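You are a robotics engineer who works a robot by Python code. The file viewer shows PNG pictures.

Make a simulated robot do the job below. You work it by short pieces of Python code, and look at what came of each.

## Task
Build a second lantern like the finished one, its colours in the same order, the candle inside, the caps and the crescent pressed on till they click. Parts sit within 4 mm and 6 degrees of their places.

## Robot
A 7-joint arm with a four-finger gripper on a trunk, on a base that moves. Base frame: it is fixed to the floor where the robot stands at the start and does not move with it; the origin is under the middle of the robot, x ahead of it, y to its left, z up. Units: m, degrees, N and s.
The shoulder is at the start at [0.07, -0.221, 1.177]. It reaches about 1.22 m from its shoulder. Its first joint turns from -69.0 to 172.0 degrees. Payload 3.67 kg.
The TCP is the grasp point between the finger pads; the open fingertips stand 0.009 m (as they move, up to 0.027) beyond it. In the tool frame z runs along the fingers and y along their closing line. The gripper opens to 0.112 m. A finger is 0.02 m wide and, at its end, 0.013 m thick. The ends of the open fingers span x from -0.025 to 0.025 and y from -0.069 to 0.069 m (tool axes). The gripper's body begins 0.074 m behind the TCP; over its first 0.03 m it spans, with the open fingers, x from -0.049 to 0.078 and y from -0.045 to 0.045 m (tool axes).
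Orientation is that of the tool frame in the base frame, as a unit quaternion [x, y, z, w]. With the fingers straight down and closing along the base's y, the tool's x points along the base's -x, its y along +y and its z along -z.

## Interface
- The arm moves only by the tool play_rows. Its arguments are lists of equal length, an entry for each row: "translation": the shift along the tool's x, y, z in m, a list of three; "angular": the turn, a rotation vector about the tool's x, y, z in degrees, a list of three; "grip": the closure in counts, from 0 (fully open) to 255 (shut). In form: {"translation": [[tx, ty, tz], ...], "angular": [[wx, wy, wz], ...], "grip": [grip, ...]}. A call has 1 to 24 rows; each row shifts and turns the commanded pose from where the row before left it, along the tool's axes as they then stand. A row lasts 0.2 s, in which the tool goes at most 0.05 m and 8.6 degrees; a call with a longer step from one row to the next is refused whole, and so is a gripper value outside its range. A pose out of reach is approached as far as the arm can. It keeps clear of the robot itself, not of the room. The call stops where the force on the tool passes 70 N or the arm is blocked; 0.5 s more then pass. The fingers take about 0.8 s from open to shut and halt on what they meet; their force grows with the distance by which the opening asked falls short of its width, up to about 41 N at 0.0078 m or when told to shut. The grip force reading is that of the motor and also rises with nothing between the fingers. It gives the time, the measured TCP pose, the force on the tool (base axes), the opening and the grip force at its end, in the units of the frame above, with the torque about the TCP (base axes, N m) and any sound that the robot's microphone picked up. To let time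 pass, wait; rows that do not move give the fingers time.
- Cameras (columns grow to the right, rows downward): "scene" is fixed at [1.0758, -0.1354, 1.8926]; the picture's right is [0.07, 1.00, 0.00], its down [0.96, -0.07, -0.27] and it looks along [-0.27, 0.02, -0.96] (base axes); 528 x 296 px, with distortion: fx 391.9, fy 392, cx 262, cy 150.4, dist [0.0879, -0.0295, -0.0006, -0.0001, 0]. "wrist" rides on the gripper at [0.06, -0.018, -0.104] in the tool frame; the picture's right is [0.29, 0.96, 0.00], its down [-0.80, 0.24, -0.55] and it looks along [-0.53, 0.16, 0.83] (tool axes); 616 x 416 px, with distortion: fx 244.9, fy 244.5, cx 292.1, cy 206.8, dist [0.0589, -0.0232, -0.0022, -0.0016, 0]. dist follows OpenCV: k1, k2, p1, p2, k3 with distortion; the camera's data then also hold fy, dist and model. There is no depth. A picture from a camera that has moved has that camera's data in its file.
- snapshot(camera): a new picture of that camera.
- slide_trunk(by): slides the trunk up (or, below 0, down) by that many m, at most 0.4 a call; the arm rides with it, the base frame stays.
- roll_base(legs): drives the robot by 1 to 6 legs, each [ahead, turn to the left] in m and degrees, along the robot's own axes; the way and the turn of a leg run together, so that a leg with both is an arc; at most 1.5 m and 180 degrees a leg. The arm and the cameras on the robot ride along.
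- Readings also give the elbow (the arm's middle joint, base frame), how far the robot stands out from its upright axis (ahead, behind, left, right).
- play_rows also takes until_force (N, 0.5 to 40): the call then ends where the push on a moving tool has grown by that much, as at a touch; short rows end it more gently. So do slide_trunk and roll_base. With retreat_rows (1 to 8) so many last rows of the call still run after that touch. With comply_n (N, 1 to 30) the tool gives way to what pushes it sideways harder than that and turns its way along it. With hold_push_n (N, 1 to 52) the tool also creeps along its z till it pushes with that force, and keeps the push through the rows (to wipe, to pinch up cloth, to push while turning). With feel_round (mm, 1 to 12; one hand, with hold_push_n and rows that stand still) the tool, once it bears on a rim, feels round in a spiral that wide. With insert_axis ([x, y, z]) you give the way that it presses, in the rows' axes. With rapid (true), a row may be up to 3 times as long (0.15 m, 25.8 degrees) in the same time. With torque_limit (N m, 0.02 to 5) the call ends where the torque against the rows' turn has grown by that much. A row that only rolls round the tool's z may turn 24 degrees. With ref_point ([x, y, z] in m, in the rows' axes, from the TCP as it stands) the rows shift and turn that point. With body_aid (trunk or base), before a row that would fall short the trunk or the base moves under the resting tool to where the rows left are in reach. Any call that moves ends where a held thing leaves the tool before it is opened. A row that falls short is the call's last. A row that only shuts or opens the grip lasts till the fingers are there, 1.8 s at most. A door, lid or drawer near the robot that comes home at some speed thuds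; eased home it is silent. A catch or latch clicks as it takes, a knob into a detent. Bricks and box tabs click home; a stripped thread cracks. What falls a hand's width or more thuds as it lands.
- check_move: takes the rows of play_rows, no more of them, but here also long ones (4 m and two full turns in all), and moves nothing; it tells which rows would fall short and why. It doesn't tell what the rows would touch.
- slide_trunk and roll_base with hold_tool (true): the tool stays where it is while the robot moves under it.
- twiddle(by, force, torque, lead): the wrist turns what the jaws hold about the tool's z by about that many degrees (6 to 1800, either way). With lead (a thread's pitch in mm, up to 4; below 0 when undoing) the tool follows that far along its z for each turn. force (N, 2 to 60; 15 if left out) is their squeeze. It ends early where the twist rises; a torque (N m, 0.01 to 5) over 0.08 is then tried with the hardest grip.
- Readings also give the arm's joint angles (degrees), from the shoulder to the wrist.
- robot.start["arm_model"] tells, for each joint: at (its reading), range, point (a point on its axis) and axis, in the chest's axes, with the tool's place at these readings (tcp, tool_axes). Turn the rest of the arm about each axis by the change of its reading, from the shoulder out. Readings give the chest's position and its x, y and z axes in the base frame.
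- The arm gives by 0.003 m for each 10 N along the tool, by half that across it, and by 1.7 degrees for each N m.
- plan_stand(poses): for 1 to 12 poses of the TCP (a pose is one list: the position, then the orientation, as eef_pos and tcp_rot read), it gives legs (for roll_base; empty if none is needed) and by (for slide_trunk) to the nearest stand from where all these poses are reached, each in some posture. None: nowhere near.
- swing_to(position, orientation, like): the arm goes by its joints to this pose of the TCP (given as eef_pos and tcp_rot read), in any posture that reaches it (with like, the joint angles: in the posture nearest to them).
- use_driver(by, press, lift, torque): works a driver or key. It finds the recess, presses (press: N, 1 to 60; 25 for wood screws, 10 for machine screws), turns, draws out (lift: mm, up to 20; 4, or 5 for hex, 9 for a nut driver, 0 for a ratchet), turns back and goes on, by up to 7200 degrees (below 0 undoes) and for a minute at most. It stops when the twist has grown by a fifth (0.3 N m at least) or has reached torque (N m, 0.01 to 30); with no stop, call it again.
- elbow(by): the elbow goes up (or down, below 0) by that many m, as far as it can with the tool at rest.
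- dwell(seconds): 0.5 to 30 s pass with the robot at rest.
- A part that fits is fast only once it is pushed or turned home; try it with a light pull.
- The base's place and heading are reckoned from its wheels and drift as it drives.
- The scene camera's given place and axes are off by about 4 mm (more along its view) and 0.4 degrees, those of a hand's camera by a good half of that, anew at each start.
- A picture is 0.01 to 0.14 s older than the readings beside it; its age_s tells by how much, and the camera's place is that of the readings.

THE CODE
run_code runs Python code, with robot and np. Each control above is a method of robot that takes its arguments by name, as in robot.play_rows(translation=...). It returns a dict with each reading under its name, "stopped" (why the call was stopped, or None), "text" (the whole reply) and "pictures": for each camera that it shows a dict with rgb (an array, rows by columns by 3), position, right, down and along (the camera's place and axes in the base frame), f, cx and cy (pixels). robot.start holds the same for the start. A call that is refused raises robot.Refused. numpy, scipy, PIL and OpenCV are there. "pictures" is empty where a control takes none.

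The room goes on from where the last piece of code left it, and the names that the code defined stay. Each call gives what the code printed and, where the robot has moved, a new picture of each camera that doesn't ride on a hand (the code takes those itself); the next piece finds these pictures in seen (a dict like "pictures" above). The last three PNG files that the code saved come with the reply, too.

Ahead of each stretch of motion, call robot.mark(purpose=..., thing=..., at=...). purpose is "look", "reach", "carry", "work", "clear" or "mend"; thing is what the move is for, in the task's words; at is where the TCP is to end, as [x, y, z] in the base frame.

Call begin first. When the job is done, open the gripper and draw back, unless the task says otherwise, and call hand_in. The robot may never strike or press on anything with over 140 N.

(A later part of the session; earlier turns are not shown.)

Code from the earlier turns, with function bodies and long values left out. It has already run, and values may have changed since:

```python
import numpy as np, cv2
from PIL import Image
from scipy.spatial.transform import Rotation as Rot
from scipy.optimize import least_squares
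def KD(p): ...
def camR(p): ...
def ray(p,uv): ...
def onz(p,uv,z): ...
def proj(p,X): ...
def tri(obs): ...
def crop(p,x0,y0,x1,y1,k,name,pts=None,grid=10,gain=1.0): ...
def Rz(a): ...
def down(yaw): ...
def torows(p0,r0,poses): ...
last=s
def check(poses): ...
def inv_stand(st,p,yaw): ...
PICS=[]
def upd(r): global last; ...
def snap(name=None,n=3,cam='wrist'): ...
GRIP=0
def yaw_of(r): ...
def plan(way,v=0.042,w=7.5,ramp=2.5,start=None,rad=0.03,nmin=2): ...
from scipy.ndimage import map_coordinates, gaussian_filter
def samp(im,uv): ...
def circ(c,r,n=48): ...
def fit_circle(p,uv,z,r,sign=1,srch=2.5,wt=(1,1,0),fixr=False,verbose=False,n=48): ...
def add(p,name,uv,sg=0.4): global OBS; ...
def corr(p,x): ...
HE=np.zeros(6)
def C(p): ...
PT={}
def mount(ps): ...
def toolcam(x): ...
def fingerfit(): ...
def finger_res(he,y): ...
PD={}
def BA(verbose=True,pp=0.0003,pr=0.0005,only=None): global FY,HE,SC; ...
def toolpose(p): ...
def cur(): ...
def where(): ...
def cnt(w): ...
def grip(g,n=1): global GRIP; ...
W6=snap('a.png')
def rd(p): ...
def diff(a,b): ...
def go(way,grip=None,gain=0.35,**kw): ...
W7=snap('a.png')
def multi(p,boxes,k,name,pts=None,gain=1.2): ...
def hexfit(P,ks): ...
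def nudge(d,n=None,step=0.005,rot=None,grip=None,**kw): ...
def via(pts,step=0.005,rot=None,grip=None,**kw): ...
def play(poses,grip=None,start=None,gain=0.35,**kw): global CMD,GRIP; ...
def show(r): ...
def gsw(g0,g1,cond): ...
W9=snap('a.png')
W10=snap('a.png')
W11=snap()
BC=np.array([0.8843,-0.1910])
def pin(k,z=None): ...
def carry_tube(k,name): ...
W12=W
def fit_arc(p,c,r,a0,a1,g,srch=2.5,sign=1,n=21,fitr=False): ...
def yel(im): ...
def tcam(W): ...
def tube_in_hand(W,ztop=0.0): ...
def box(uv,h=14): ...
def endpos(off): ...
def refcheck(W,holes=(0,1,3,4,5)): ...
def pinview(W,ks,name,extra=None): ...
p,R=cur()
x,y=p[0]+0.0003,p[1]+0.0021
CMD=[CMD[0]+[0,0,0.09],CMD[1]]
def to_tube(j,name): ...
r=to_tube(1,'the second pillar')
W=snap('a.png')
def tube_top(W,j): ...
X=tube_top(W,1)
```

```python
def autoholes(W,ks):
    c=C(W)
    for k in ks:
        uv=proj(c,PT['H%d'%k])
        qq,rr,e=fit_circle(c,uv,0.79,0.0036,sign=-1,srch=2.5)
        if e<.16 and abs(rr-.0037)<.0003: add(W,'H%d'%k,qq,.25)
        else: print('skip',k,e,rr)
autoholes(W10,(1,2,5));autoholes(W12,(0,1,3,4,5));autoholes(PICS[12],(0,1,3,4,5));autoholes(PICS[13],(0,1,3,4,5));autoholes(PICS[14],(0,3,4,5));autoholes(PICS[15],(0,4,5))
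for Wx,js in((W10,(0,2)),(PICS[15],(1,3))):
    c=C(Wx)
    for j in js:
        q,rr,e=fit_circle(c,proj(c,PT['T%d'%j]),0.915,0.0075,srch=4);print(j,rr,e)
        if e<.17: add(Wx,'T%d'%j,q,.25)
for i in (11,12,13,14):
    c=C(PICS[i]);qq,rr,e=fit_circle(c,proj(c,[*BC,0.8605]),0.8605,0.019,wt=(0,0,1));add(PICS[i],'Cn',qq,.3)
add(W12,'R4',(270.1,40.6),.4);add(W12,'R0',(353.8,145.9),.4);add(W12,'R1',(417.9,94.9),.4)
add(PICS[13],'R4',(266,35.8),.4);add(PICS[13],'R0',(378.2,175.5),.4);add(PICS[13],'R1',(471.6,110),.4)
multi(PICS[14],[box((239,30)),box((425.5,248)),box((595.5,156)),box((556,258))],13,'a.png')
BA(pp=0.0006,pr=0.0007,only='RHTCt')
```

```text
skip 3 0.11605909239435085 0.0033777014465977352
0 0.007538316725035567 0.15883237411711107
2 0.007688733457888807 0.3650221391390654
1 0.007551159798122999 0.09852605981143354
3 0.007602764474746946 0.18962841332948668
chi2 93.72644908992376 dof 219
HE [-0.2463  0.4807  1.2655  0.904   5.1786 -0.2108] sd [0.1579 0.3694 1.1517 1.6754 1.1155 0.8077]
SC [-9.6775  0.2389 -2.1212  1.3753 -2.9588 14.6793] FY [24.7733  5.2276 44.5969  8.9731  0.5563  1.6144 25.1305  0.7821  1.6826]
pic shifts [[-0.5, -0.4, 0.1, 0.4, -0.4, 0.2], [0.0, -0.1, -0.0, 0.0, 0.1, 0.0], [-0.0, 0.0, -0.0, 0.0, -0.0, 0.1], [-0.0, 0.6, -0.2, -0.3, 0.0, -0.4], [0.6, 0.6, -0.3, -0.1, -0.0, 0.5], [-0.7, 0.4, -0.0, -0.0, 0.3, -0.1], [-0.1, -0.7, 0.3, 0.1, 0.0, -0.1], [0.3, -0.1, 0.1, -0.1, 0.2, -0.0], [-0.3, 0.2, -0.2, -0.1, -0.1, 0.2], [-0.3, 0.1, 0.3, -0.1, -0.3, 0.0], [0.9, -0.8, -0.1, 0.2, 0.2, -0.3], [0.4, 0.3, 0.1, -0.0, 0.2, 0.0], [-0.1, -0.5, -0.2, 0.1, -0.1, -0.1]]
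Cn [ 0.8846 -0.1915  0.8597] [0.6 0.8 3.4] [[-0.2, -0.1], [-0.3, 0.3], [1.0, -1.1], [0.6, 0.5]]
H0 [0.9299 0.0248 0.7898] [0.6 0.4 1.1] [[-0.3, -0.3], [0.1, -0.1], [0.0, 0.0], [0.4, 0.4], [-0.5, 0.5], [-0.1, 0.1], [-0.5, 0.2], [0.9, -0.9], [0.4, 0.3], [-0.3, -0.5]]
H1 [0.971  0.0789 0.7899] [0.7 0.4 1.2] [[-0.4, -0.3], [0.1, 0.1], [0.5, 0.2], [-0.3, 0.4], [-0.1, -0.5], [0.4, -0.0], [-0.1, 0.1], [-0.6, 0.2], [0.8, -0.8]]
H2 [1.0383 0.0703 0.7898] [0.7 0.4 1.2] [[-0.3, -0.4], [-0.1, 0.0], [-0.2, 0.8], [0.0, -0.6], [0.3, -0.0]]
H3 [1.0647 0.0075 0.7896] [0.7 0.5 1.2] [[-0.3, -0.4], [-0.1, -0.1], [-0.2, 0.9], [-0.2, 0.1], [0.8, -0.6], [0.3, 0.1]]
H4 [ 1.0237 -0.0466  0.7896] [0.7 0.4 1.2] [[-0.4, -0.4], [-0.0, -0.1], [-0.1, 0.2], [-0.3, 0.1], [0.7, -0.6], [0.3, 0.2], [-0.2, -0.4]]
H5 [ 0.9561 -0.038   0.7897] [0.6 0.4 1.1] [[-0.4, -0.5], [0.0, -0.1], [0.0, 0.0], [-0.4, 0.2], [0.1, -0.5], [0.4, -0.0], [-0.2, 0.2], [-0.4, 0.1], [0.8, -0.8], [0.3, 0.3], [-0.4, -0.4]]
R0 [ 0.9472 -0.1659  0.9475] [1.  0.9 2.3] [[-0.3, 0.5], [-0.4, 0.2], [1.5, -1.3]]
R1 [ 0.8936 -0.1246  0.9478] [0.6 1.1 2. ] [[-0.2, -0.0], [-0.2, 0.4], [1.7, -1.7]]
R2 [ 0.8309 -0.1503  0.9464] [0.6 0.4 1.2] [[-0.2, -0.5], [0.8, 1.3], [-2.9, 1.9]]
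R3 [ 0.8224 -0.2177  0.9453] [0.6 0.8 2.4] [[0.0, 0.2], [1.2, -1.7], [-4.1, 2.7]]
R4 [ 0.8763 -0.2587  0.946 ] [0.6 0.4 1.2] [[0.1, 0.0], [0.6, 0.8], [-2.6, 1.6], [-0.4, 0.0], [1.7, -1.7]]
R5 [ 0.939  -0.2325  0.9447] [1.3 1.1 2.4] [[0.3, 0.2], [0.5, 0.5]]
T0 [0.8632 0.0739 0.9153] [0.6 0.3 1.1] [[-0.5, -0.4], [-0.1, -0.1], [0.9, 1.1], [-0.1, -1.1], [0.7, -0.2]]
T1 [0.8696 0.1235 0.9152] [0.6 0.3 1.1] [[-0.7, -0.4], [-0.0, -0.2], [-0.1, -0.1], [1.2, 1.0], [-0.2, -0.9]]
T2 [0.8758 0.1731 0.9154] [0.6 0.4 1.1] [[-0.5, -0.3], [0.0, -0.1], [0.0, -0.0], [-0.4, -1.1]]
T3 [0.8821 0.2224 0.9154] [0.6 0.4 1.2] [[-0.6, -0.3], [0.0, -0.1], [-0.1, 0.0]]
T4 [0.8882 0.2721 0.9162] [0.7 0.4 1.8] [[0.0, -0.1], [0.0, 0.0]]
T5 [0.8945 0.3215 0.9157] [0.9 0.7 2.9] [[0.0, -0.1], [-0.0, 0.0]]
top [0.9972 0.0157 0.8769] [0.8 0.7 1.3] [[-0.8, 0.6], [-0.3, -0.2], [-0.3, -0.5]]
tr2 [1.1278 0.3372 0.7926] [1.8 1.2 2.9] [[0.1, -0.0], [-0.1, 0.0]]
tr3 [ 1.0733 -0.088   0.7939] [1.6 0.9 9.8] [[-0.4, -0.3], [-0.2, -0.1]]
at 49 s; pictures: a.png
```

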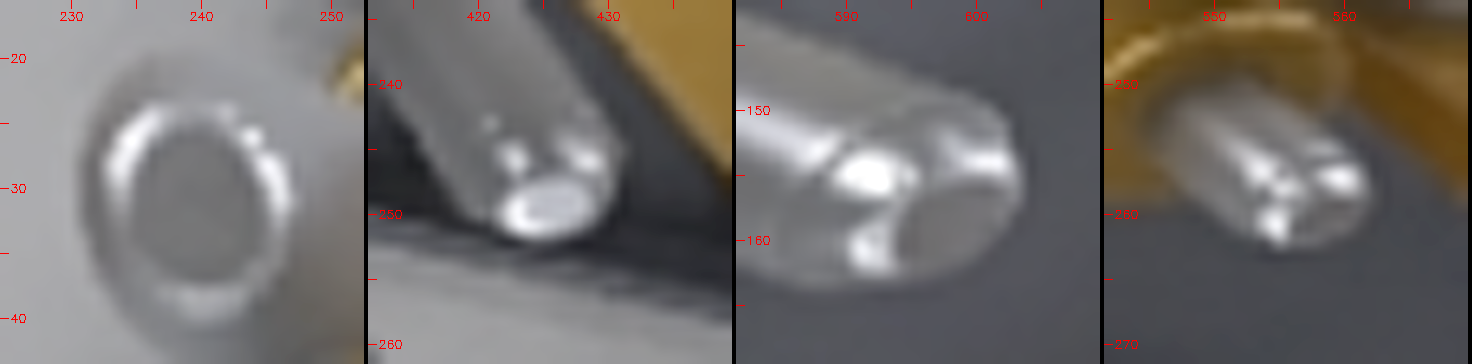

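```python
from scipy.spatial import ConvexHull
W14=PICS[14]
add(W14,'R4',(239.4,31.4),.4);add(W14,'R0',(425.2,249.2),.4);add(W14,'R1',(597.8,159),.4);add(W14,'top',(558,260.3),.5)
BA(pp=0.0006,pr=0.0007,verbose=False)
hx=hexfit([PT['R%d'%k] for k in range(6)],range(6));print(hx,[PT['R%d'%k][2] for k in range(6)],PT['Cn'])
BC=hx[0];RP=hx[1];BA0=hx[2];ZP=0.9464
def CC(p): return corr(p,HE+PD.get(id(p),0))
def hexpts(c,ang,r,z):
    a=np.radians(ang+60*np.arange(6));return np.c_[c[0]+r*np.cos(a),c[1]+r*np.sin(a),z+0*a]
GB=np.array([0.091,0.782,0.789,0.086,0.800]) # r1,z0,z1,r2,z2
def outline(c,pose,G): return proj(c,np.vstack([hexpts(pose,pose[2],G[0],G[1]),hexpts(pose,pose[2],G[0],G[2]),hexpts(pose,pose[2],G[3],G[4])]))
def outline_obs(c,pose,G,srch=4):
    V=outline(c,pose,G);h=ConvexHull(V).vertices;im=c['rgb'];B=im[...,2].astype(float);obs=[]
    X=np.vstack([hexpts(pose,pose[2],G[0],G[1]),hexpts(pose,pose[2],G[0],G[2]),hexpts(pose,pose[2],G[3],G[4])])
    for i,j in zip(h,np.roll(h,-1)):
        if i//6!=j//6: continue
        t=np.linspace(.1,.9,16);q=proj(c,X[i]+t[:,None]*(X[j]-X[i]));d=V[j]-V[i];n=np.array([d[1],-d[0]])/np.linalg.norm(d)
        if n@((V[i]+V[j])/2-V.mean(0))<0:n=-n
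        ds=np.linspace(-srch,srch,41)
        for tt,qq in zip(t,q):
            if not(6<qq[0]<609 and 6<qq[1]<409): continue
            P=qq+ds[:,None]*n;v=map_coordinates(B,[P[:,1],P[:,0]],order=3,mode='nearest');g=np.gradient(v,ds);k=g.argmax()
            if k in(0,40) or g[k]<20: continue
            e=P[k];a=im[int(round(np.clip(e[1]-2.5*n[1],0,415))),int(round(np.clip(e[0]-2.5*n[0],0,615)))].astype(float);b=im[int(round(np.clip(e[1]+3*n[1],0,415))),int(round(np.clip(e[0]+3*n[0],0,615)))].astype(float)
            if a[0]-a[2]>35 and abs(b[0]-b[2])<18 and b[2]>85: obs.append((i,j,tt,*e,*n))
    return np.array(obs).reshape(-1,7)
def outline_res(c,pose,G,o):
    X=np.vstack([hexpts(pose,pose[2],G[0],G[1]),hexpts(pose,pose[2],G[0],G[2]),hexpts(pose,pose[2],G[3],G[4])])
    i=o[:,0].astype(int);j=o[:,1].astype(int);q=proj(c,X[i]+o[:,2:3]*(X[j]-X[i])).reshape(-1,2)
    return np.sum((q-o[:,3:5])*o[:,5:7],1)
cams=[CC(p) for p in (W6,W7,W9,W10,W12,PICS[12],PICS[13],W14,PICS[15])];pose=np.array([*BC,BA0])
for it in range(4):
    O=[outline_obs(c,pose,GB,5 if it<2 else 2.5) for c in cams]
    o=least_squares(lambda x:np.concatenate([outline_res(c,pose+x[5:],x[:5],ob) for c,ob in zip(cams,O) if len(ob)]+[(x[:5]-GB)/0.01]),np.r_[GB,0,0,0],loss='soft_l1',f_scale=.3,x_scale=[1e-3]*7+[.5]);GB=o.x[:5]
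    print(o.x,[len(ob) for ob in O],np.median(np.abs(o.fun)),np.bincount(np.concatenate([ob[:,0]//6 for ob in O]).astype(int)))
crop(W14,200,0,480,180,5,'a.png',pts=np.vstack([outline(cams[7],pose,GB),O[7][:,3:5]]))
```

```text
chi2 94.73444380182322 dof 227
HE [-0.2479  0.4773  1.258   0.8764  5.1892 -0.2107] sd [0.1566 0.369  1.152  1.671  1.1052 0.8085]
SC [-9.1476  0.4827 -2.1906  1.5739 -3.4485 14.5888] FY [24.7753  5.228  44.5982  8.9733  0.5596  1.6156 25.1314  0.7837  1.6832]
(array([ 0.885 , -0.1915]), np.float64(0.06785656892688675), np.float64(22.666062646070813), np.float64(0.0002633258438584918)) [np.float64(0.9465565324732943), np.float64(0.9467106995443394), np.float64(0.9463816332048002), np.float64(0.9452917320825315), np.float64(0.9459713796397033), np.float64(0.9446393570326624)] [ 0.8846 -0.1916  0.8604]
[0.0892 0.7794 0.7864 0.0788 0.8152 0.0002 0.0005 0.3563] [55, 39, 11, 29, 54, 63, 55, 41, 20] 0.4762923613169718 [ 53 248  66]
[0.0889 0.7787 0.7867 0.0772 0.8179 0.0005 0.0005 0.2887] [58, 37, 11, 21, 58, 54, 56, 41, 19] 0.3890173976262953 [ 48 169 138]
[0.0888 0.7784 0.787  0.0762 0.8195 0.0004 0.0004 0.4129] [60, 36, 36, 32, 62, 62, 60, 36, 30] 0.3651985054948085 [ 94 231  89]
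[0.0888 0.7785 0.7869 0.0758 0.8202 0.0004 0.0005 0.3842] [59, 36, 35, 32, 62, 61, 61, 37, 30] 0.35747626497207596 [ 94 232  87]
at 49 s; pictures: a.png
```

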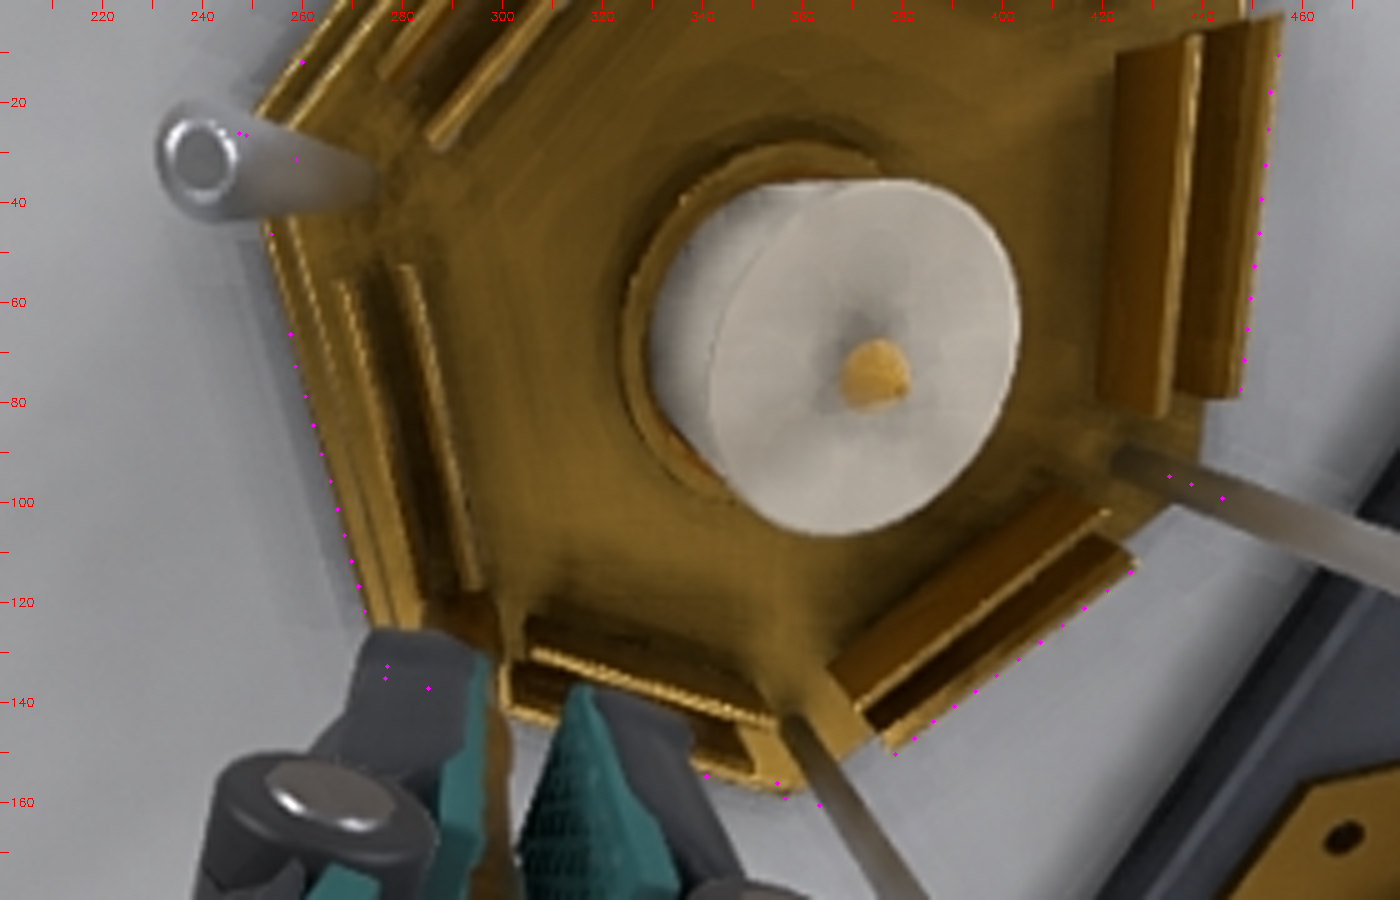

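```python
GB=np.array([0.089,0.780,0.788,0.083,0.800,0.0755,0.820])
def hexall(pose,G): return np.vstack([hexpts(pose,pose[2],G[0],G[1]),hexpts(pose,pose[2],G[0],G[2]),hexpts(pose,pose[2],G[3],G[4]),hexpts(pose,pose[2],G[5],G[6])])
def outline_obs(c,pose,G,srch=4,sides=range(6)):
    X=hexall(pose,G);V=proj(c,X);im=c['rgb'];B=im[...,2].astype(float);obs=[];cen=proj(c,[pose[0],pose[1],.8]);ds=np.linspace(-srch,srch,41)
    for s_ in sides:
        a=np.radians(pose[2]+60*s_+30);nw=np.array([np.cos(a),np.sin(a),0]);o=np.array(c['position'])
        mids=[(X[6*l+s_]+X[6*l+(s_+1)%6])/2 for l in range(4)]
        l=int(np.argmax([((m-o)@nw)/(o[2]-m[2]) for m in mids]));i=6*l+s_;j=6*l+(s_+1)%6
        t=np.linspace(.24,.76,14);q=proj(c,X[i]+t[:,None]*(X[j]-X[i]));d=q[-1]-q[0];n=np.array([d[1],-d[0]])/np.linalg.norm(d)
        if n@(proj(c,mids[l]+nw*.002)-proj(c,mids[l]))<0:n=-n
        for tt,qq in zip(t,q):
            if not(6<qq[0]<609 and 6<qq[1]<409): continue
            P=qq+ds[:,None]*n;v=map_coordinates(B,[P[:,1],P[:,0]],order=3,mode='nearest');g=np.gradient(v,ds);k=g.argmax()
            if k in(0,40) or g[k]<20: continue
            e=P[k];a=im[int(round(np.clip(e[1]-2.5*n[1],0,415))),int(round(np.clip(e[0]-2.5*n[0],0,615)))].astype(float);b=im[int(round(np.clip(e[1]+3*n[1],0,415))),int(round(np.clip(e[0]+3*n[0],0,615)))].astype(float)
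            if a[0]-a[2]>35 and abs(b[0]-b[2])<18 and b[2]>85: obs.append((i,j,tt,*e,*n))
    return np.array(obs).reshape(-1,7)
def outline_res(c,pose,G,o):
    X=hexall(pose,G);i=o[:,0].astype(int);j=o[:,1].astype(int);q=proj(c,X[i]+o[:,2:3]*(X[j]-X[i])).reshape(-1,2)
    return np.sum((q-o[:,3:5])*o[:,5:7],1)
cams=[CC(p) for p in (W6,W7,W9,W10,W12,PICS[12],PICS[13],W14,PICS[15])];pose=np.array([*BC,BA0]);G0=GB.copy()
for it in range(4):
    O=[outline_obs(c,pose,GB,4 if it<2 else 2.5) for c in cams]
    o=least_squares(lambda x:np.concatenate([outline_res(c,pose+x[7:],x[:7],ob) for c,ob in zip(cams,O) if len(ob)]+[(x[:7]-G0)/0.005]),np.r_[GB,0,0,0],loss='soft_l1',f_scale=.3,x_scale=[1e-3]*9+[.5]);GB=o.x[:7]
    print(o.x,[len(ob) for ob in O],np.median(np.abs(o.fun)),np.bincount(np.concatenate([ob[:,0]//6 for ob in O]).astype(int)))
def base_pose(c,srch=4,pr=True):
    pose=np.array([*BC,BA0]);x=pose.copy()
    for it in range(3):
        ob=outline_obs(c,x,GB,srch if it==0 else 2.5)
        o=least_squares(lambda y:np.r_[outline_res(c,y,GB,ob)/.4*.4,(y-pose)/[.003,.003,.7]],x,loss='soft_l1',f_scale=.4,x_scale=[1e-3,1e-3,.5]);x=o.x
    if pr: print('base shift mm',np.round((x-pose)[:2]*1e3,2),'deg',round(x[2]-pose[2],2),'n',len(ob),'sides',sorted(set((ob[:,0]%6).astype(int).tolist())),'res',round(np.median(np.abs(o.fun)),2))
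    return x
for c in cams: base_pose(c)
```

```text
[0.0888 0.7784 0.7873 0.083  0.8    0.0766 0.819  0.0005 0.0004 0.4449] [52, 33, 11, 18, 56, 56, 52, 40, 24] 0.35246510020687927 [ 48 202   0  92]
[0.0887 0.7784 0.7872 0.083  0.8    0.0764 0.8193 0.0004 0.0005 0.3799] [49, 35, 21, 20, 55, 56, 52, 40, 28] 0.32051425963114 [ 64 201   0  91]
[0.0887 0.7783 0.7873 0.083  0.8    0.0766 0.819  0.0005 0.0004 0.3529] [54, 36, 33, 28, 57, 57, 53, 40, 28] 0.3144968617714954 [ 84 208   0  94]
[0.0888 0.7784 0.7872 0.083  0.8    0.0765 0.8192 0.0005 0.0004 0.4118] [52, 34, 32, 28, 57, 58, 53, 40, 28] 0.3134331392252778 [ 84 206   0  92]
base shift mm [0.78 0.54] deg 0.36 n 55 sides [1, 2, 3, 4, 5] res 0.25
base shift mm [0.67 0.61] deg 0.17 n 39 sides [1, 2, 3, 4, 5] res 0.26
base shift mm [0.33 0.71] deg 0.1 n 34 sides [0, 1, 5] res 0.12
base shift mm [0.6  0.26] deg 0.1 n 28 sides [0, 1] res 0.09
base shift mm [0.49 0.66] deg 0.2 n 58 sides [0, 1, 3, 4, 5] res 0.29
base shift mm [0.59 0.19] deg 0.53 n 58 sides [0, 1, 3, 4, 5] res 0.58
base shift mm [-0.01 -0.13] deg 0.92 n 54 sides [0, 1, 3, 4, 5] res 0.38
base shift mm [0.46 0.46] deg -0.03 n 41 sides [0, 1, 4] res 0.32
base shift mm [0.17 0.43] deg -0.01 n 28 sides [0, 1] res 0.01
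at 49 s; pictures: none, as the robot has not moved
```

```python
CN=PT['Cn'].copy()
def loc(W,holes=range(6),candle=True):
    """shift of the landmarks as seen with the camera's given pose (true pose = given - shift)"""
    c=C(W);out=[]
    for k in holes:
        uv=proj(c,PT['H%d'%k])
        if not(5<uv[0]<610 and 5<uv[1]<410): continue
        qq,rr,e=fit_circle(c,uv,0.79,0.0036,sign=-1,srch=2.5)
        d=(onz(c,qq,PT['H%d'%k][2])-PT['H%d'%k])[:2]
        if e<.16 and abs(rr-.0037)<.0003 and np.linalg.norm(d)<.003: out.append(d)
    sh=np.median(out,0) if out else None
    print('holes',len(out),None if sh is None else np.round(sh*1e3,2),end='; ')
    cs=None
    if candle:
        qq,rr,e=fit_circle(c,proj(c,CN),CN[2],0.019,wt=(0,0,1));d=(onz(c,qq,CN[2])-CN)[:2];print('candle',np.round(d*1e3,2),round(rr,4),round(e,2),end='; ')
        if e<.25 and abs(rr-.019)<.0003: cs=d
    b=base_pose(c)[:2]-BC-[.00045,.00045]
    L=[x for x in (sh,cs,b) if x is not None];w=[wt for x,wt in zip((sh,cs,b),(1,1,.7)) if x is not None]
    d=np.average(L,0,w);print('shift',np.round(d*1e3,2));return np.r_[d,0]
def grab_tube(X):
    p,R=cur();t=np.array([X[0],X[1],0.917])
    ps=[(p+(t-p)*np.array([f,f,g]),R) for f,g in((.6,.2),(1,.55),(1,.85),(1,1),(1,1))]
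    return play(ps,[GRIP]*4+[cnt(0.007)],start=(p,R))
def carry_tube(k,name):
    P=pin(k);robot.mark(purpose='carry',thing=name,at=[P[0],P[1],0.932])
    x,y,z=CMD[0]
    return go([((x,y,z+0.075),down(-7.2),0.03),((x+0.25*(P[0]-x),max(y-0.12,-0.01),1.115),down(-7.2),0.06),((P[0],P[1],1.115),down(-7.2),0.02),((P[0],P[1],1.087),down(-7.2))])
def hover_check(k):
    W=snap();sh=loc(W);top,bot,q=tube_in_hand(W,0.002);p,R=toolpose(W)
    off=np.array([bot[0]+.0005,bot[1],.132]);b=p-sh+R.apply(off);d=pin(k)-b
    print('true tool - rod',np.round((p-sh-pin(k))*1e3,1),'end to rod',np.round(d*1e3,1))
    return W,d,p-sh
r=grab_tube(X-[0.0003,0,0])
assert 0.008<r['grip_width']<0.0115
r=carry_tube(4,'the second pillar')
W,d,pt=hover_check(4);crop(W,150,0,450,230,5,'a.png')
```

```text
t 50.5 F [-0.6, 0.0, 0.9] T [0.0, 0.05, 0.01] w 0.0092 gf 23.6 []
tool [0.8705 0.1242 0.9154] rpy [ 0.   -0.16 -7.21]
  vs commanded [-0.1  0.6 -0.1] [-0.07 -0.06  0.01] joints [132.1, 4.7, -4.1, 115.4, -0.5, -16.3, 31.6]
t 54.0 F [-0.1, -0.2, -0.9] T [0.04, 0.0, 0.0] w 0.0088 gf 23.0 []
tool [ 0.8766 -0.2596  1.0852] rpy [ 0.13  0.02 -7.24]
  vs commanded [ 0.3 -0.8 -1.8] [ 0.13 -0.   -0.04] joints [164.1, 26.3, -38.5, 120.5, -18.1, -31.6, 8.1]
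pic 16
holes 5 [-0.26  1.17]; candle [-0.49  0.72] 0.0191 0.17; base shift mm [0.46 1.37] deg 0.52 n 58 sides [0, 1, 2, 3, 4] res 0.46
shift [-0.28  0.94]
top [-0.6158  0.1191  2.    ] 0.25 bottom [  0.346   -1.5719 132.    ] 0.26
true tool - rod [  0.6  -1.7 138.8] end to rod [ 0.4  2.9 -6.8]
at 54 s; pictures: scene, a.png
```

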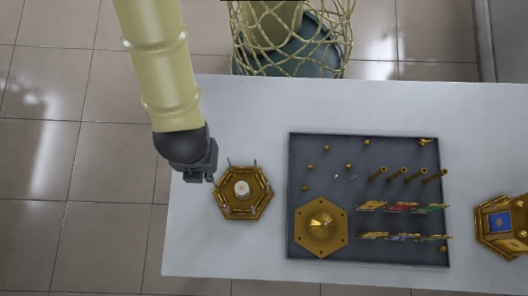

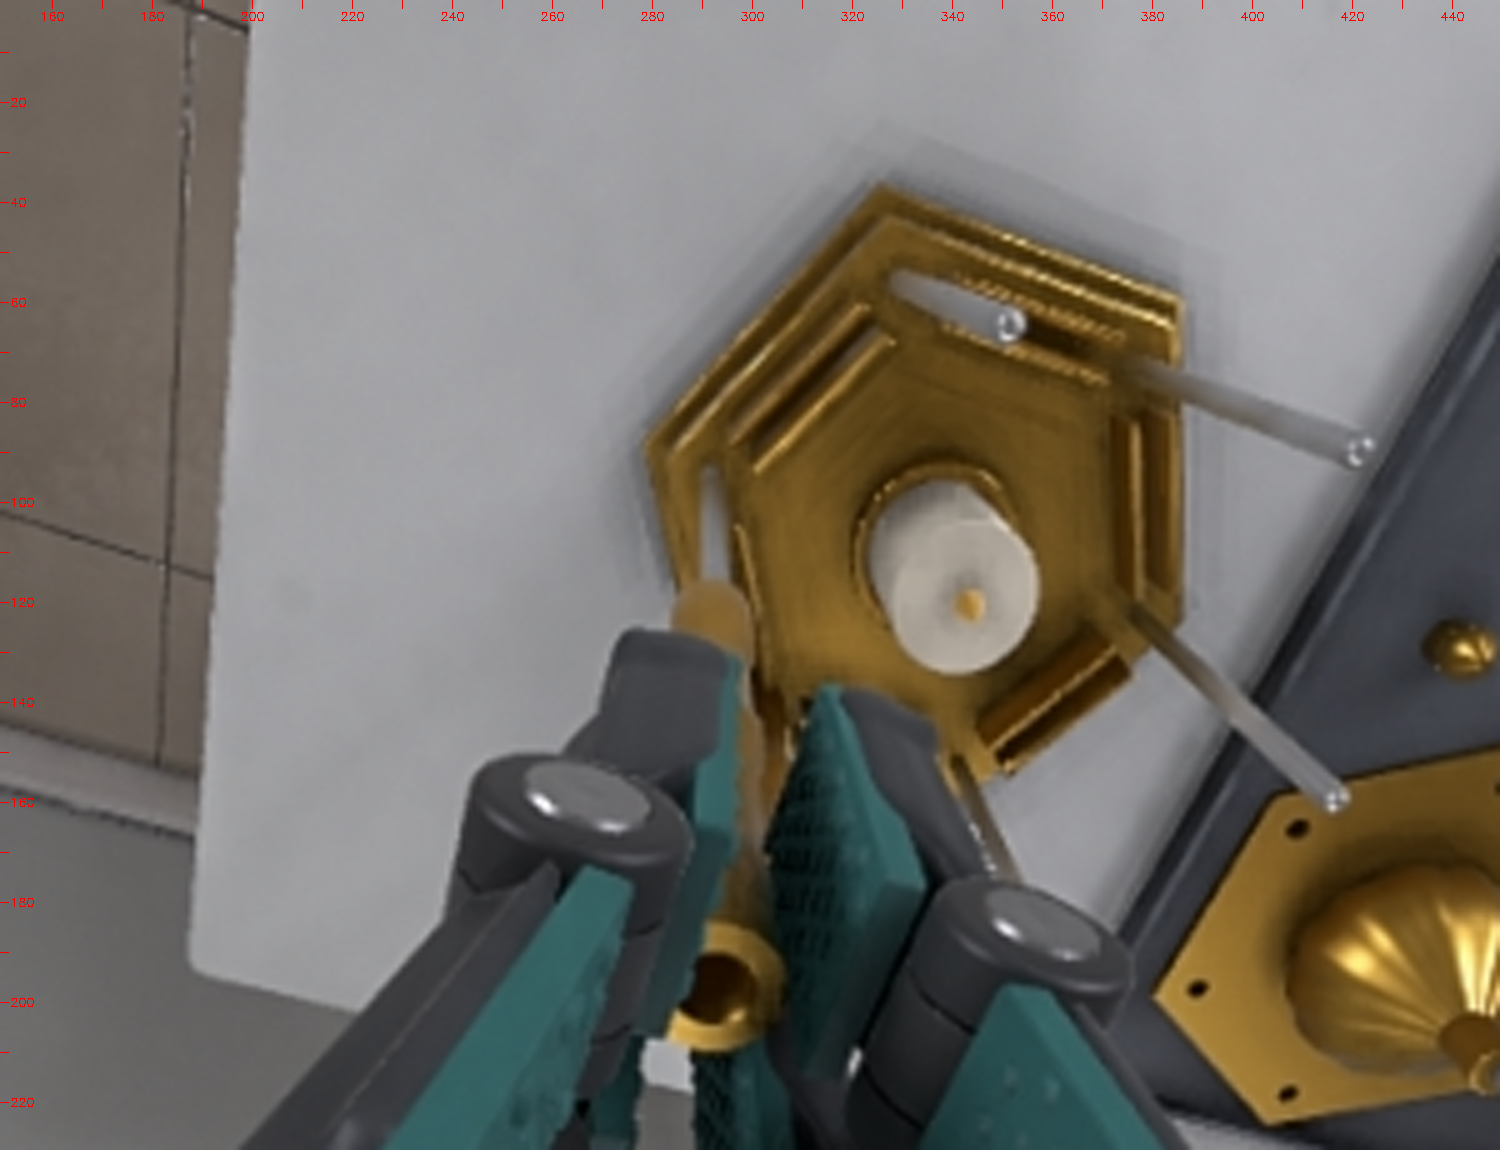

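```python
def endview(Ws,name,z=.132):
    ims=[]
    for Wx in Ws:
        crop(Wx,277,106,309,138,16,'t.bmp',pts=proj(tcam(Wx),circ([0,0,z],.0075,24)),grid=5,gain=1.3);ims.append(np.array(Image.open('t.bmp')))
    Image.fromarray(np.hstack(ims)).save(name)
endview([W11,W12,W],'a.png')
pinview(W,(3,2,1),'b.png')
```

```text
at 54 s; pictures: a.png, b.png
```

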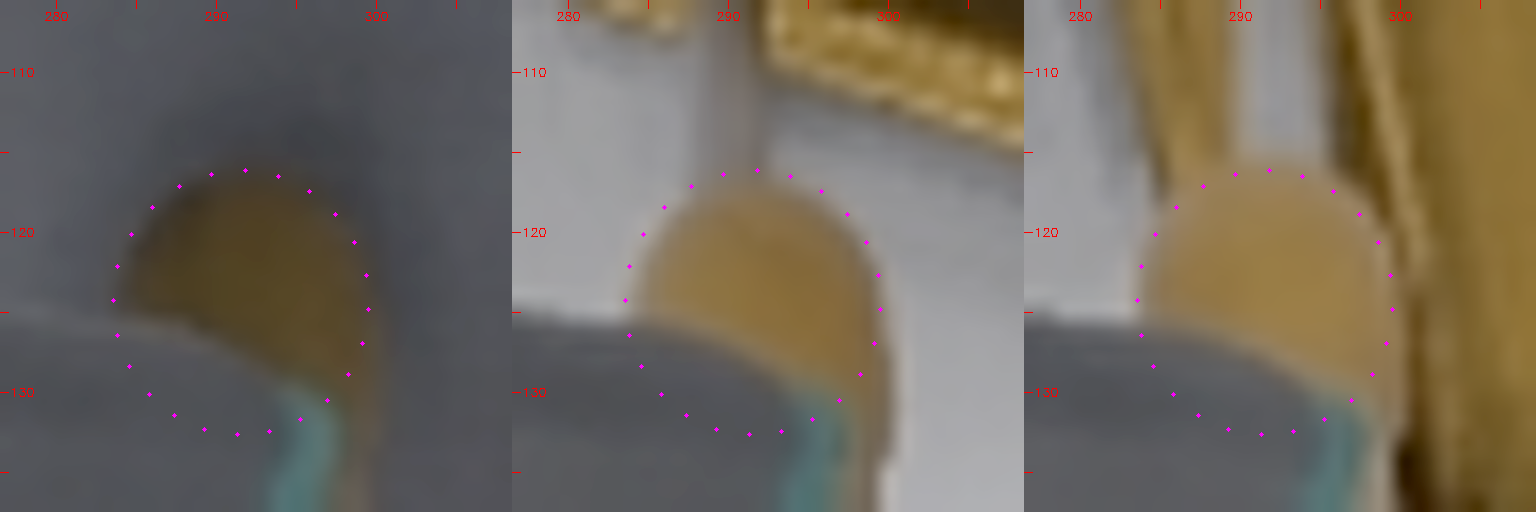

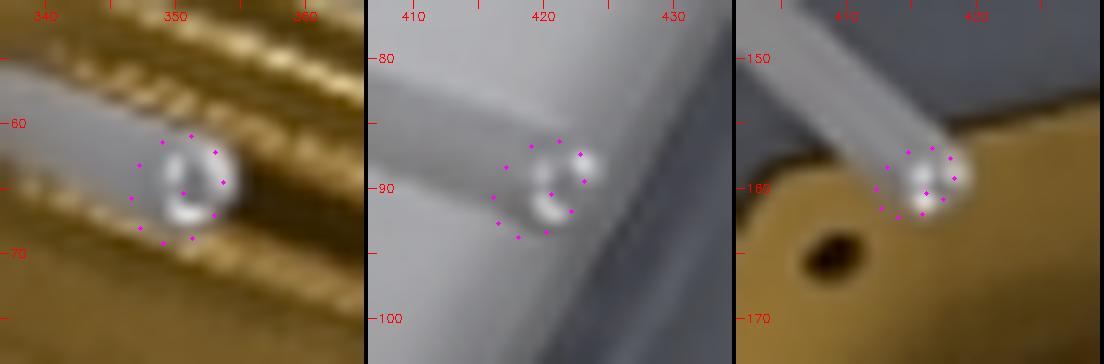

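```python
OFF=np.array([0.0003,0.0002,0.132])
def hover_check(k):
    W=snap();sh=loc(W);p,R=toolpose(W)
    b=p-sh+R.apply(OFF);d=pin(k)-b
    print('true tool - rod',np.round((p-sh-pin(k))*1e3,1),'end to rod',np.round(d*1e3,1))
    return W,d,p-sh
def slide_on(k,d,pt,F=6):
    p,R=cur();P=pin(k);e=P[:2]-pt[:2]
    a=np.array([p[0]+d[0],p[1]+d[1],p[2]-0.003]);b=np.array([a[0],a[1],p[2]-0.02]);c=np.array([p[0]+e[0],p[1]+e[1],0.926])
    ps=[(a,R)]+[(x,R) for x in np.linspace(a,b,5)[1:]]+[(x,R) for x in np.linspace(b,c,15)[1:]]
    r=play(ps,start=(p,R),until_force=F)
    W=snap();sh=loc(W);p,R=toolpose(W);print('true tool - rod',np.round((p-sh-P)*1e3,1),'z',p[2]);return r,W,p-sh
W,d,pt=hover_check(4)
r,W,pt=slide_on(4,d,pt)
crop(W,150,0,616,300,3,'a.png')
```

```text
pic 17
holes 5 [-0.26  1.13]; candle [-0.48  0.71] 0.0191 0.17; base shift mm [0.45 1.35] deg 0.55 n 59 sides [0, 1, 2, 3, 4] res 0.38
shift [-0.27  0.92]
true tool - rod [  0.6  -1.7 138.8] end to rod [-0.3  1.2 -6.8]
t 61.4 F [0.2, -0.4, -0.1] T [-0.05, 0.02, -0.01] w 0.0088 gf 22.9 ["stopped in row 19: the force on the tool changed by as much as was asked; the commanded pose now lies on the row's line, as far along as the tool got"]
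tool [ 0.878  -0.2581  0.9313] rpy [ 0.1   0.16 -7.24]
  vs commanded [ 2.1 -0.5 -0. ] [ 0.07  0.14 -0.03] joints [147.5, 33.9, -34.0, 119.2, -18.5, -16.5, 8.8]
pic 18
holes 5 [1.94 1.1 ]; candle [1.62 0.79] 0.0189 0.16; base shift mm [1.88 1.54] deg 1.04 n 37 sides [0, 1, 2, 3] res 0.43
shift [1.69 0.99]
true tool - rod [ -0.   -0.3 -15.1] z 0.9312946784453721
at 61 s; pictures: scene, a.png
```

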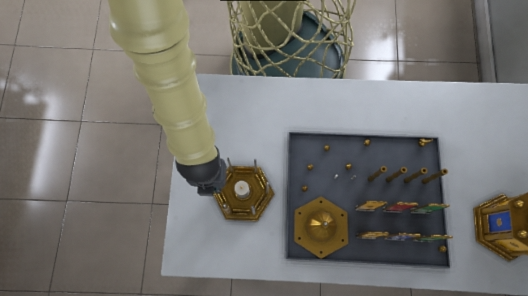

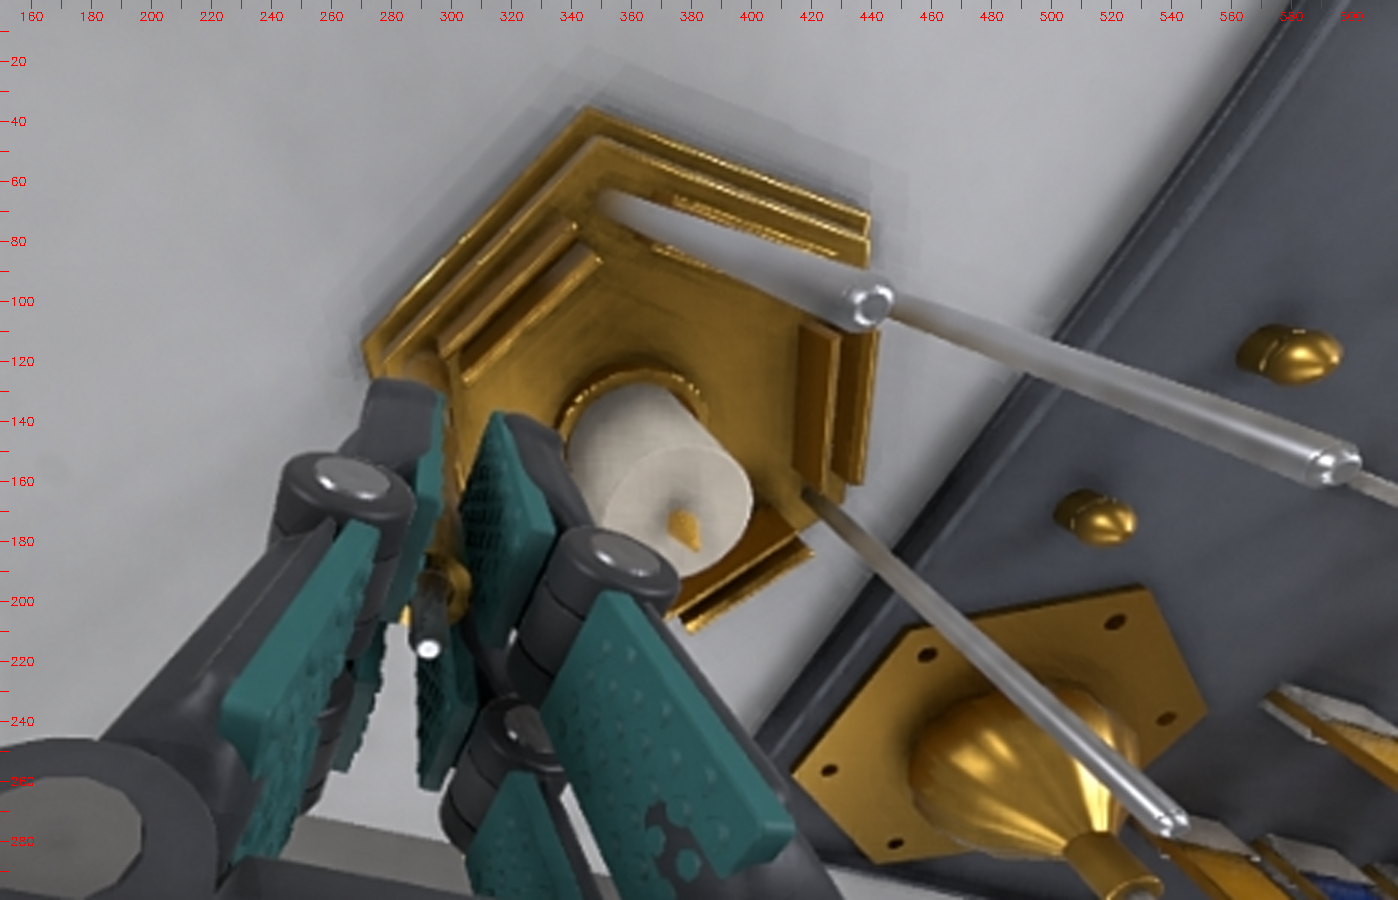

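```python
def trust(pt,g=0.6,z=False):
    d=pt-CMD[0]
    if not z: d[2]=0
    print('true - commanded',np.round(d*1e3,1));CMD[0]=CMD[0]+g*d
import functools
play.__defaults__=(None,None,0.15);go.__defaults__=(None,0.15)
def tube_cycle(j,k,prev,name):
    x,y,z=CMD[0]
    robot.mark(purpose='clear',thing=prev,at=[x,y,0.99]);grip(cnt(0.024))
    to_tube(j,name)
    W=snap();X=tube_top(W,j);p,R=toolpose(W);trust(p-(X-PT['T%d'%j]))
    assert np.linalg.norm((X-p)[:2])<0.005
    r=grab_tube(X);assert 0.008<r['grip_width']<0.0115
    r=carry_tube(k,name);assert not r['stopped'] and r['grip_width']>0.008
    W,d,pt=hover_check(k);trust(pt);endview([W],'b.png')
    assert np.linalg.norm(d[:2])<0.004
    r,W,pt=slide_on(k,d,pt);trust(pt)
    crop(W,150,0,616,300,3,'a.png');return r,W,pt
trust(pt)
r,W,pt=tube_cycle(2,3,'the second pillar','the third pillar')
```

```text
true - commanded [-0.3 -1.3  0. ]
t 61.9 F [-0.5, 0.8, 0.0] T [0.02, 0.01, -0.02] w 0.0243 gf 0.1 ['mean force: [0.22, 0.17, -0.19]']
t 65.5 F [-0.3, -0.8, 0.1] T [0.01, 0.02, -0.02] w 0.0243 gf 0.1 []
tool [0.8735 0.1735 0.9527] rpy [-0.06  0.29 -7.32]
  vs commanded [-2.3  0.4  2.7] [-0.02  0.3  -0.12] joints [134.6, 0.9, -1.9, 112.8, 2.3, -22.0, 33.2]
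pic 19
tube [0.8751 0.1733 0.915 ] 0.00744 0.1 vs known [-0.7065  0.2402 -0.4076] vs tool [  1.6227  -0.168  -37.6945]
true - commanded [-1.3  0.1  0. ]
t 67.0 F [-0.3, -0.5, 0.4] T [-0.02, -0.02, 0.01] w 0.011 gf 15.8 []
tool [0.8752 0.1723 0.9144] rpy [-0.07  0.26 -7.29]
  vs commanded [-1.3 -0.8 -0.3] [-0.03  0.22 -0.08] joints [130.7, 1.2, -1.8, 111.6, 2.4, -19.2, 33.0]
t 70.8 F [-0.1, -0.4, -0.7] T [0.0, 0.01, -0.01] w 0.011 gf 14.6 []
tool [ 0.8248 -0.2178  1.0859] rpy [-0.12  0.11 -7.25]
  vs commanded [ 2.4 -0.2 -1.1] [-0.11  0.12 -0.05] joints [165.4, 21.9, -36.9, 128.6, -17.5, -27.6, 11.4]
pic 20
holes 2 [-0.35 -1.52]; candle [-1.17 -0.3 ] 0.0192 0.32; base shift mm [ 1.59 -0.04] deg -0.05 n 38 sides [1, 2, 3, 4] res 0.15
shift [ 0.26 -1.1 ]
true tool - rod [  2.2   0.9 139.5] end to rod [-1.6 -0.9 -7.5]
true - commanded [1.8 0.9 0. ]
t 74.8 F [2.9, 1.7, -0.3] T [0.05, -0.09, 0.01] w 0.0108 gf 14.7 ["stopped in row 11: the force on the tool changed by as much as was asked; the commanded pose now lies on the row's line, as far along as the tool got"]
tool [ 0.8213 -0.2174  1.015 ] rpy [ 0.06  0.02 -7.27]
  vs commanded [-0.8  0.4  0. ] [ 0.08 -0.01 -0.07] joints [157.5, 25.5, -35.9, 129.4, -18.0, -18.4, 11.6]
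pic 21
holes 2 [0.94 0.8 ]; candle [1.06 1.41] 0.018 0.34; base shift mm [1.89 0.64] deg -0.01 n 38 sides [1, 2, 3, 5] res 0.13
shift [1.15 0.55]
true tool - rod [-2.2 -0.4 68.6] z 1.0150304747163534
true - commanded [-1.8 -0.2  0. ]
at 75 s; pictures: scene, b.png, a.png
```

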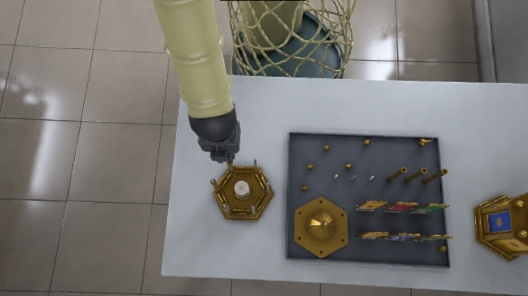

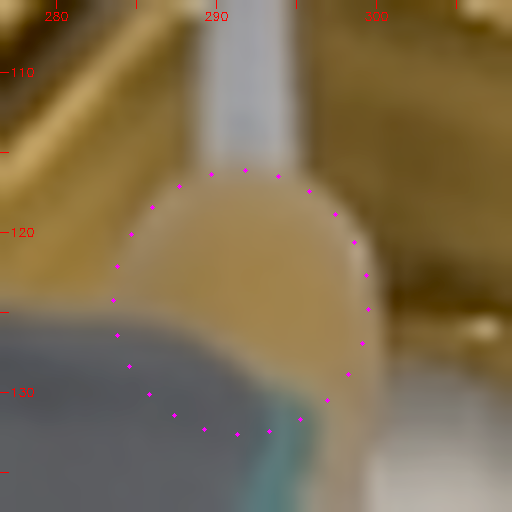

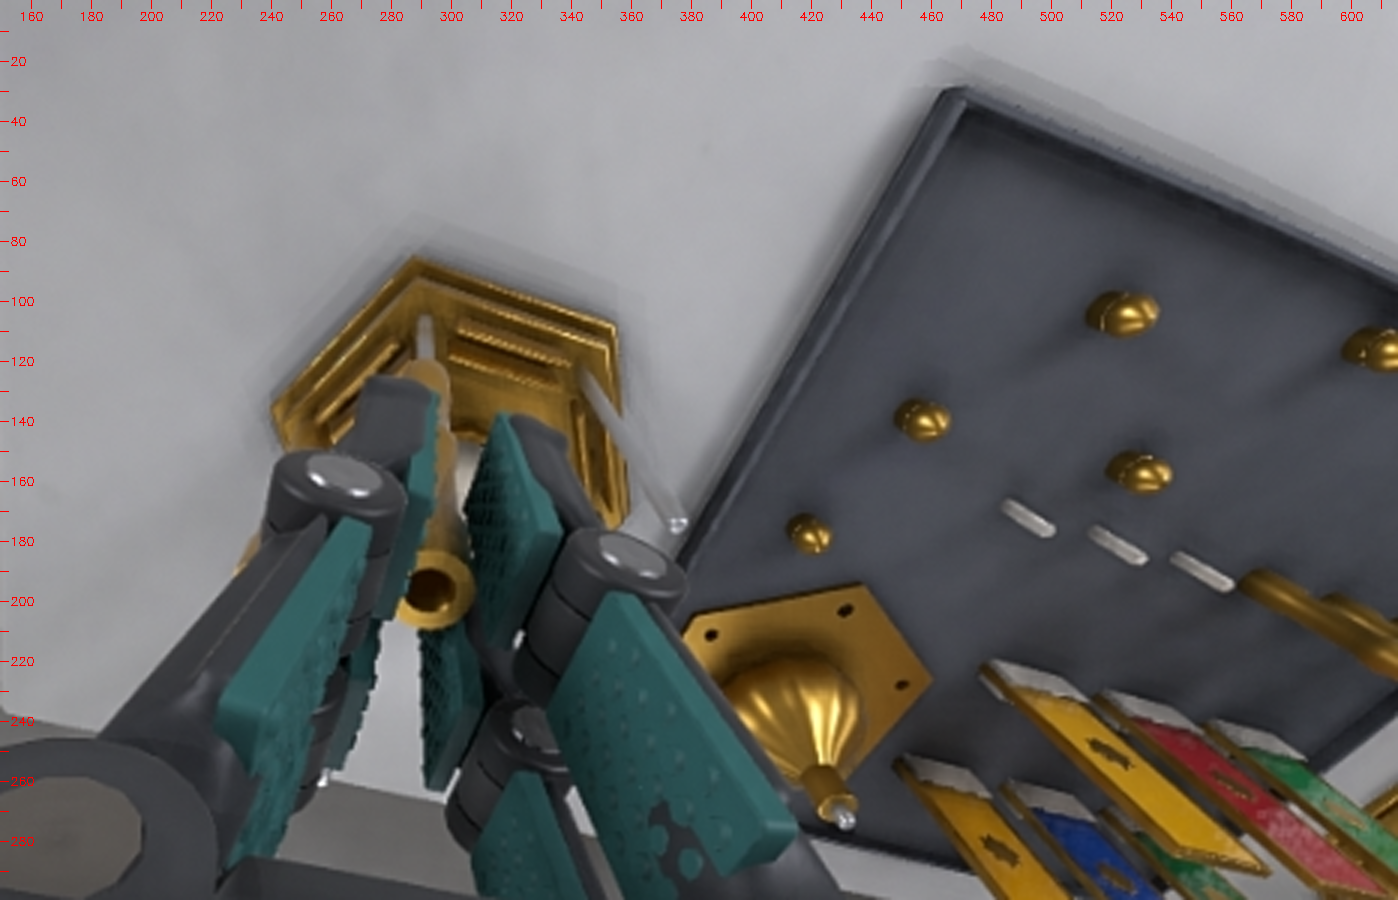

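```python
def loc(W,holes=range(6),candle=True,pr=True):
    """shift to subtract from the camera's given place; joint fit on holes, candle and the base outline"""
    c=C(W);P3=[];UV=[]
    for k in holes:
        uv=proj(c,PT['H%d'%k])
        if not(5<uv[0]<610 and 5<uv[1]<410): continue
        qq,rr,e=fit_circle(c,uv,0.79,0.0036,sign=-1,srch=2.5)
        if e<.16 and abs(rr-.0037)<.0003 and np.linalg.norm(qq-uv)<3.5: P3.append(PT['H%d'%k]);UV.append(qq)
    nh=len(P3)
    if candle:
        qq,rr,e=fit_circle(c,proj(c,CN),CN[2],0.019,wt=(0,0,1))
        if e<.22 and abs(rr-.019)<.0003: P3.append(CN);UV.append(qq)
    pose=np.array([BC[0]+.00045,BC[1]+.00045,BA0+.2]);x=np.zeros(6)
    def cam(x):
        q=dict(c);q['position']=c['position']-x[:3];M=Rot.from_rotvec(x[3:]).as_matrix()@camR(c);q['right'],q['down'],q['along']=M.T;return q
    for it in range(3):
        ob=outline_obs(cam(x),pose,GB,4 if it==0 else 2.5)
        def f(x):
            q=cam(x);r=[x[:3]/.0008,x[3:]/.0007]
            if len(ob): r.append(outline_res(q,pose,GB,ob)/1.0)
            if P3: r.append(((proj(q,P3).reshape(-1,2)-UV)/.25).ravel())
            return np.concatenate(r)
        o=least_squares(f,x,loss='soft_l1',f_scale=1.5,x_scale=1e-3);x=o.x
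    if pr: print('loc: holes',nh,'candle',len(P3)-nh,'outline',len(ob),'shift',np.round(x*1e3,2),'cost',round(2*o.cost,1))
    W['cam_true']=cam(x);return x[:3]
for i in (16,18,20,21): loc(PICS[i])
def resume(k,W,F=7):
    sh=loc(W);p,R=toolpose(W);e=pin(k)[:2]-(p-sh)[:2];print(e)
    r=via([(p[0]+e[0],p[1]+e[1],p[2]-0.001),(p[0]+e[0],p[1]+e[1],0.926)],step=0.01,until_force=F)
    W=snap();sh=loc(W);p,R=toolpose(W);print('true tool - rod',np.round((p-sh-pin(k))*1e3,1),'z',p[2]);return r,W,p-sh
r,W,pt=resume(3,W);trust(pt)
crop(W,150,0,616,300,3,'a.png')
```

```text
loc: holes 5 candle 1 outline 59 shift [-0.23  0.72  0.02 -0.44  0.07 -0.38] cost 18.5
loc: holes 5 candle 1 outline 38 shift [ 1.49  0.74  0.26 -0.14  0.35  0.25] cost 18.9
loc: holes 2 candle 0 outline 37 shift [ 0.78 -0.31 -1.11  0.37  0.07 -0.29] cost 16.6
loc: holes 2 candle 0 outline 37 shift [ 1.01  0.42  0.4  -0.03  0.21 -0.35] cost 20.6
loc: holes 2 candle 0 outline 37 shift [ 1.01  0.42  0.4  -0.03  0.21 -0.35] cost 20.6
[0.0021 0.0002]
t 79.2 F [0.3, -0.3, -0.8] T [-0.04, 0.01, -0.02] w 0.0113 gf 14.9 ["stopped in row 10: the force on the tool changed by as much as was asked; the commanded pose now lies on the row's line, as far along as the tool got"]
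tool [ 0.8224 -0.2184  0.9296] rpy [-0.08  0.15 -7.23]
  vs commanded [-0.5 -0.6  0. ] [-0.06  0.14 -0.02] joints [146.7, 29.7, -32.8, 127.3, -17.9, -10.0, 11.9]
pic 22
loc: holes 3 candle 0 outline 28 shift [-0.41 -0.16 -0.98  0.07 -0.16 -0.1 ] cost 19.0
true tool - rod [  0.5  -0.6 -15.8] z 0.9296456868517364
true - commanded [-0.  -0.4  0. ]
at 79 s; pictures: scene, a.png
```

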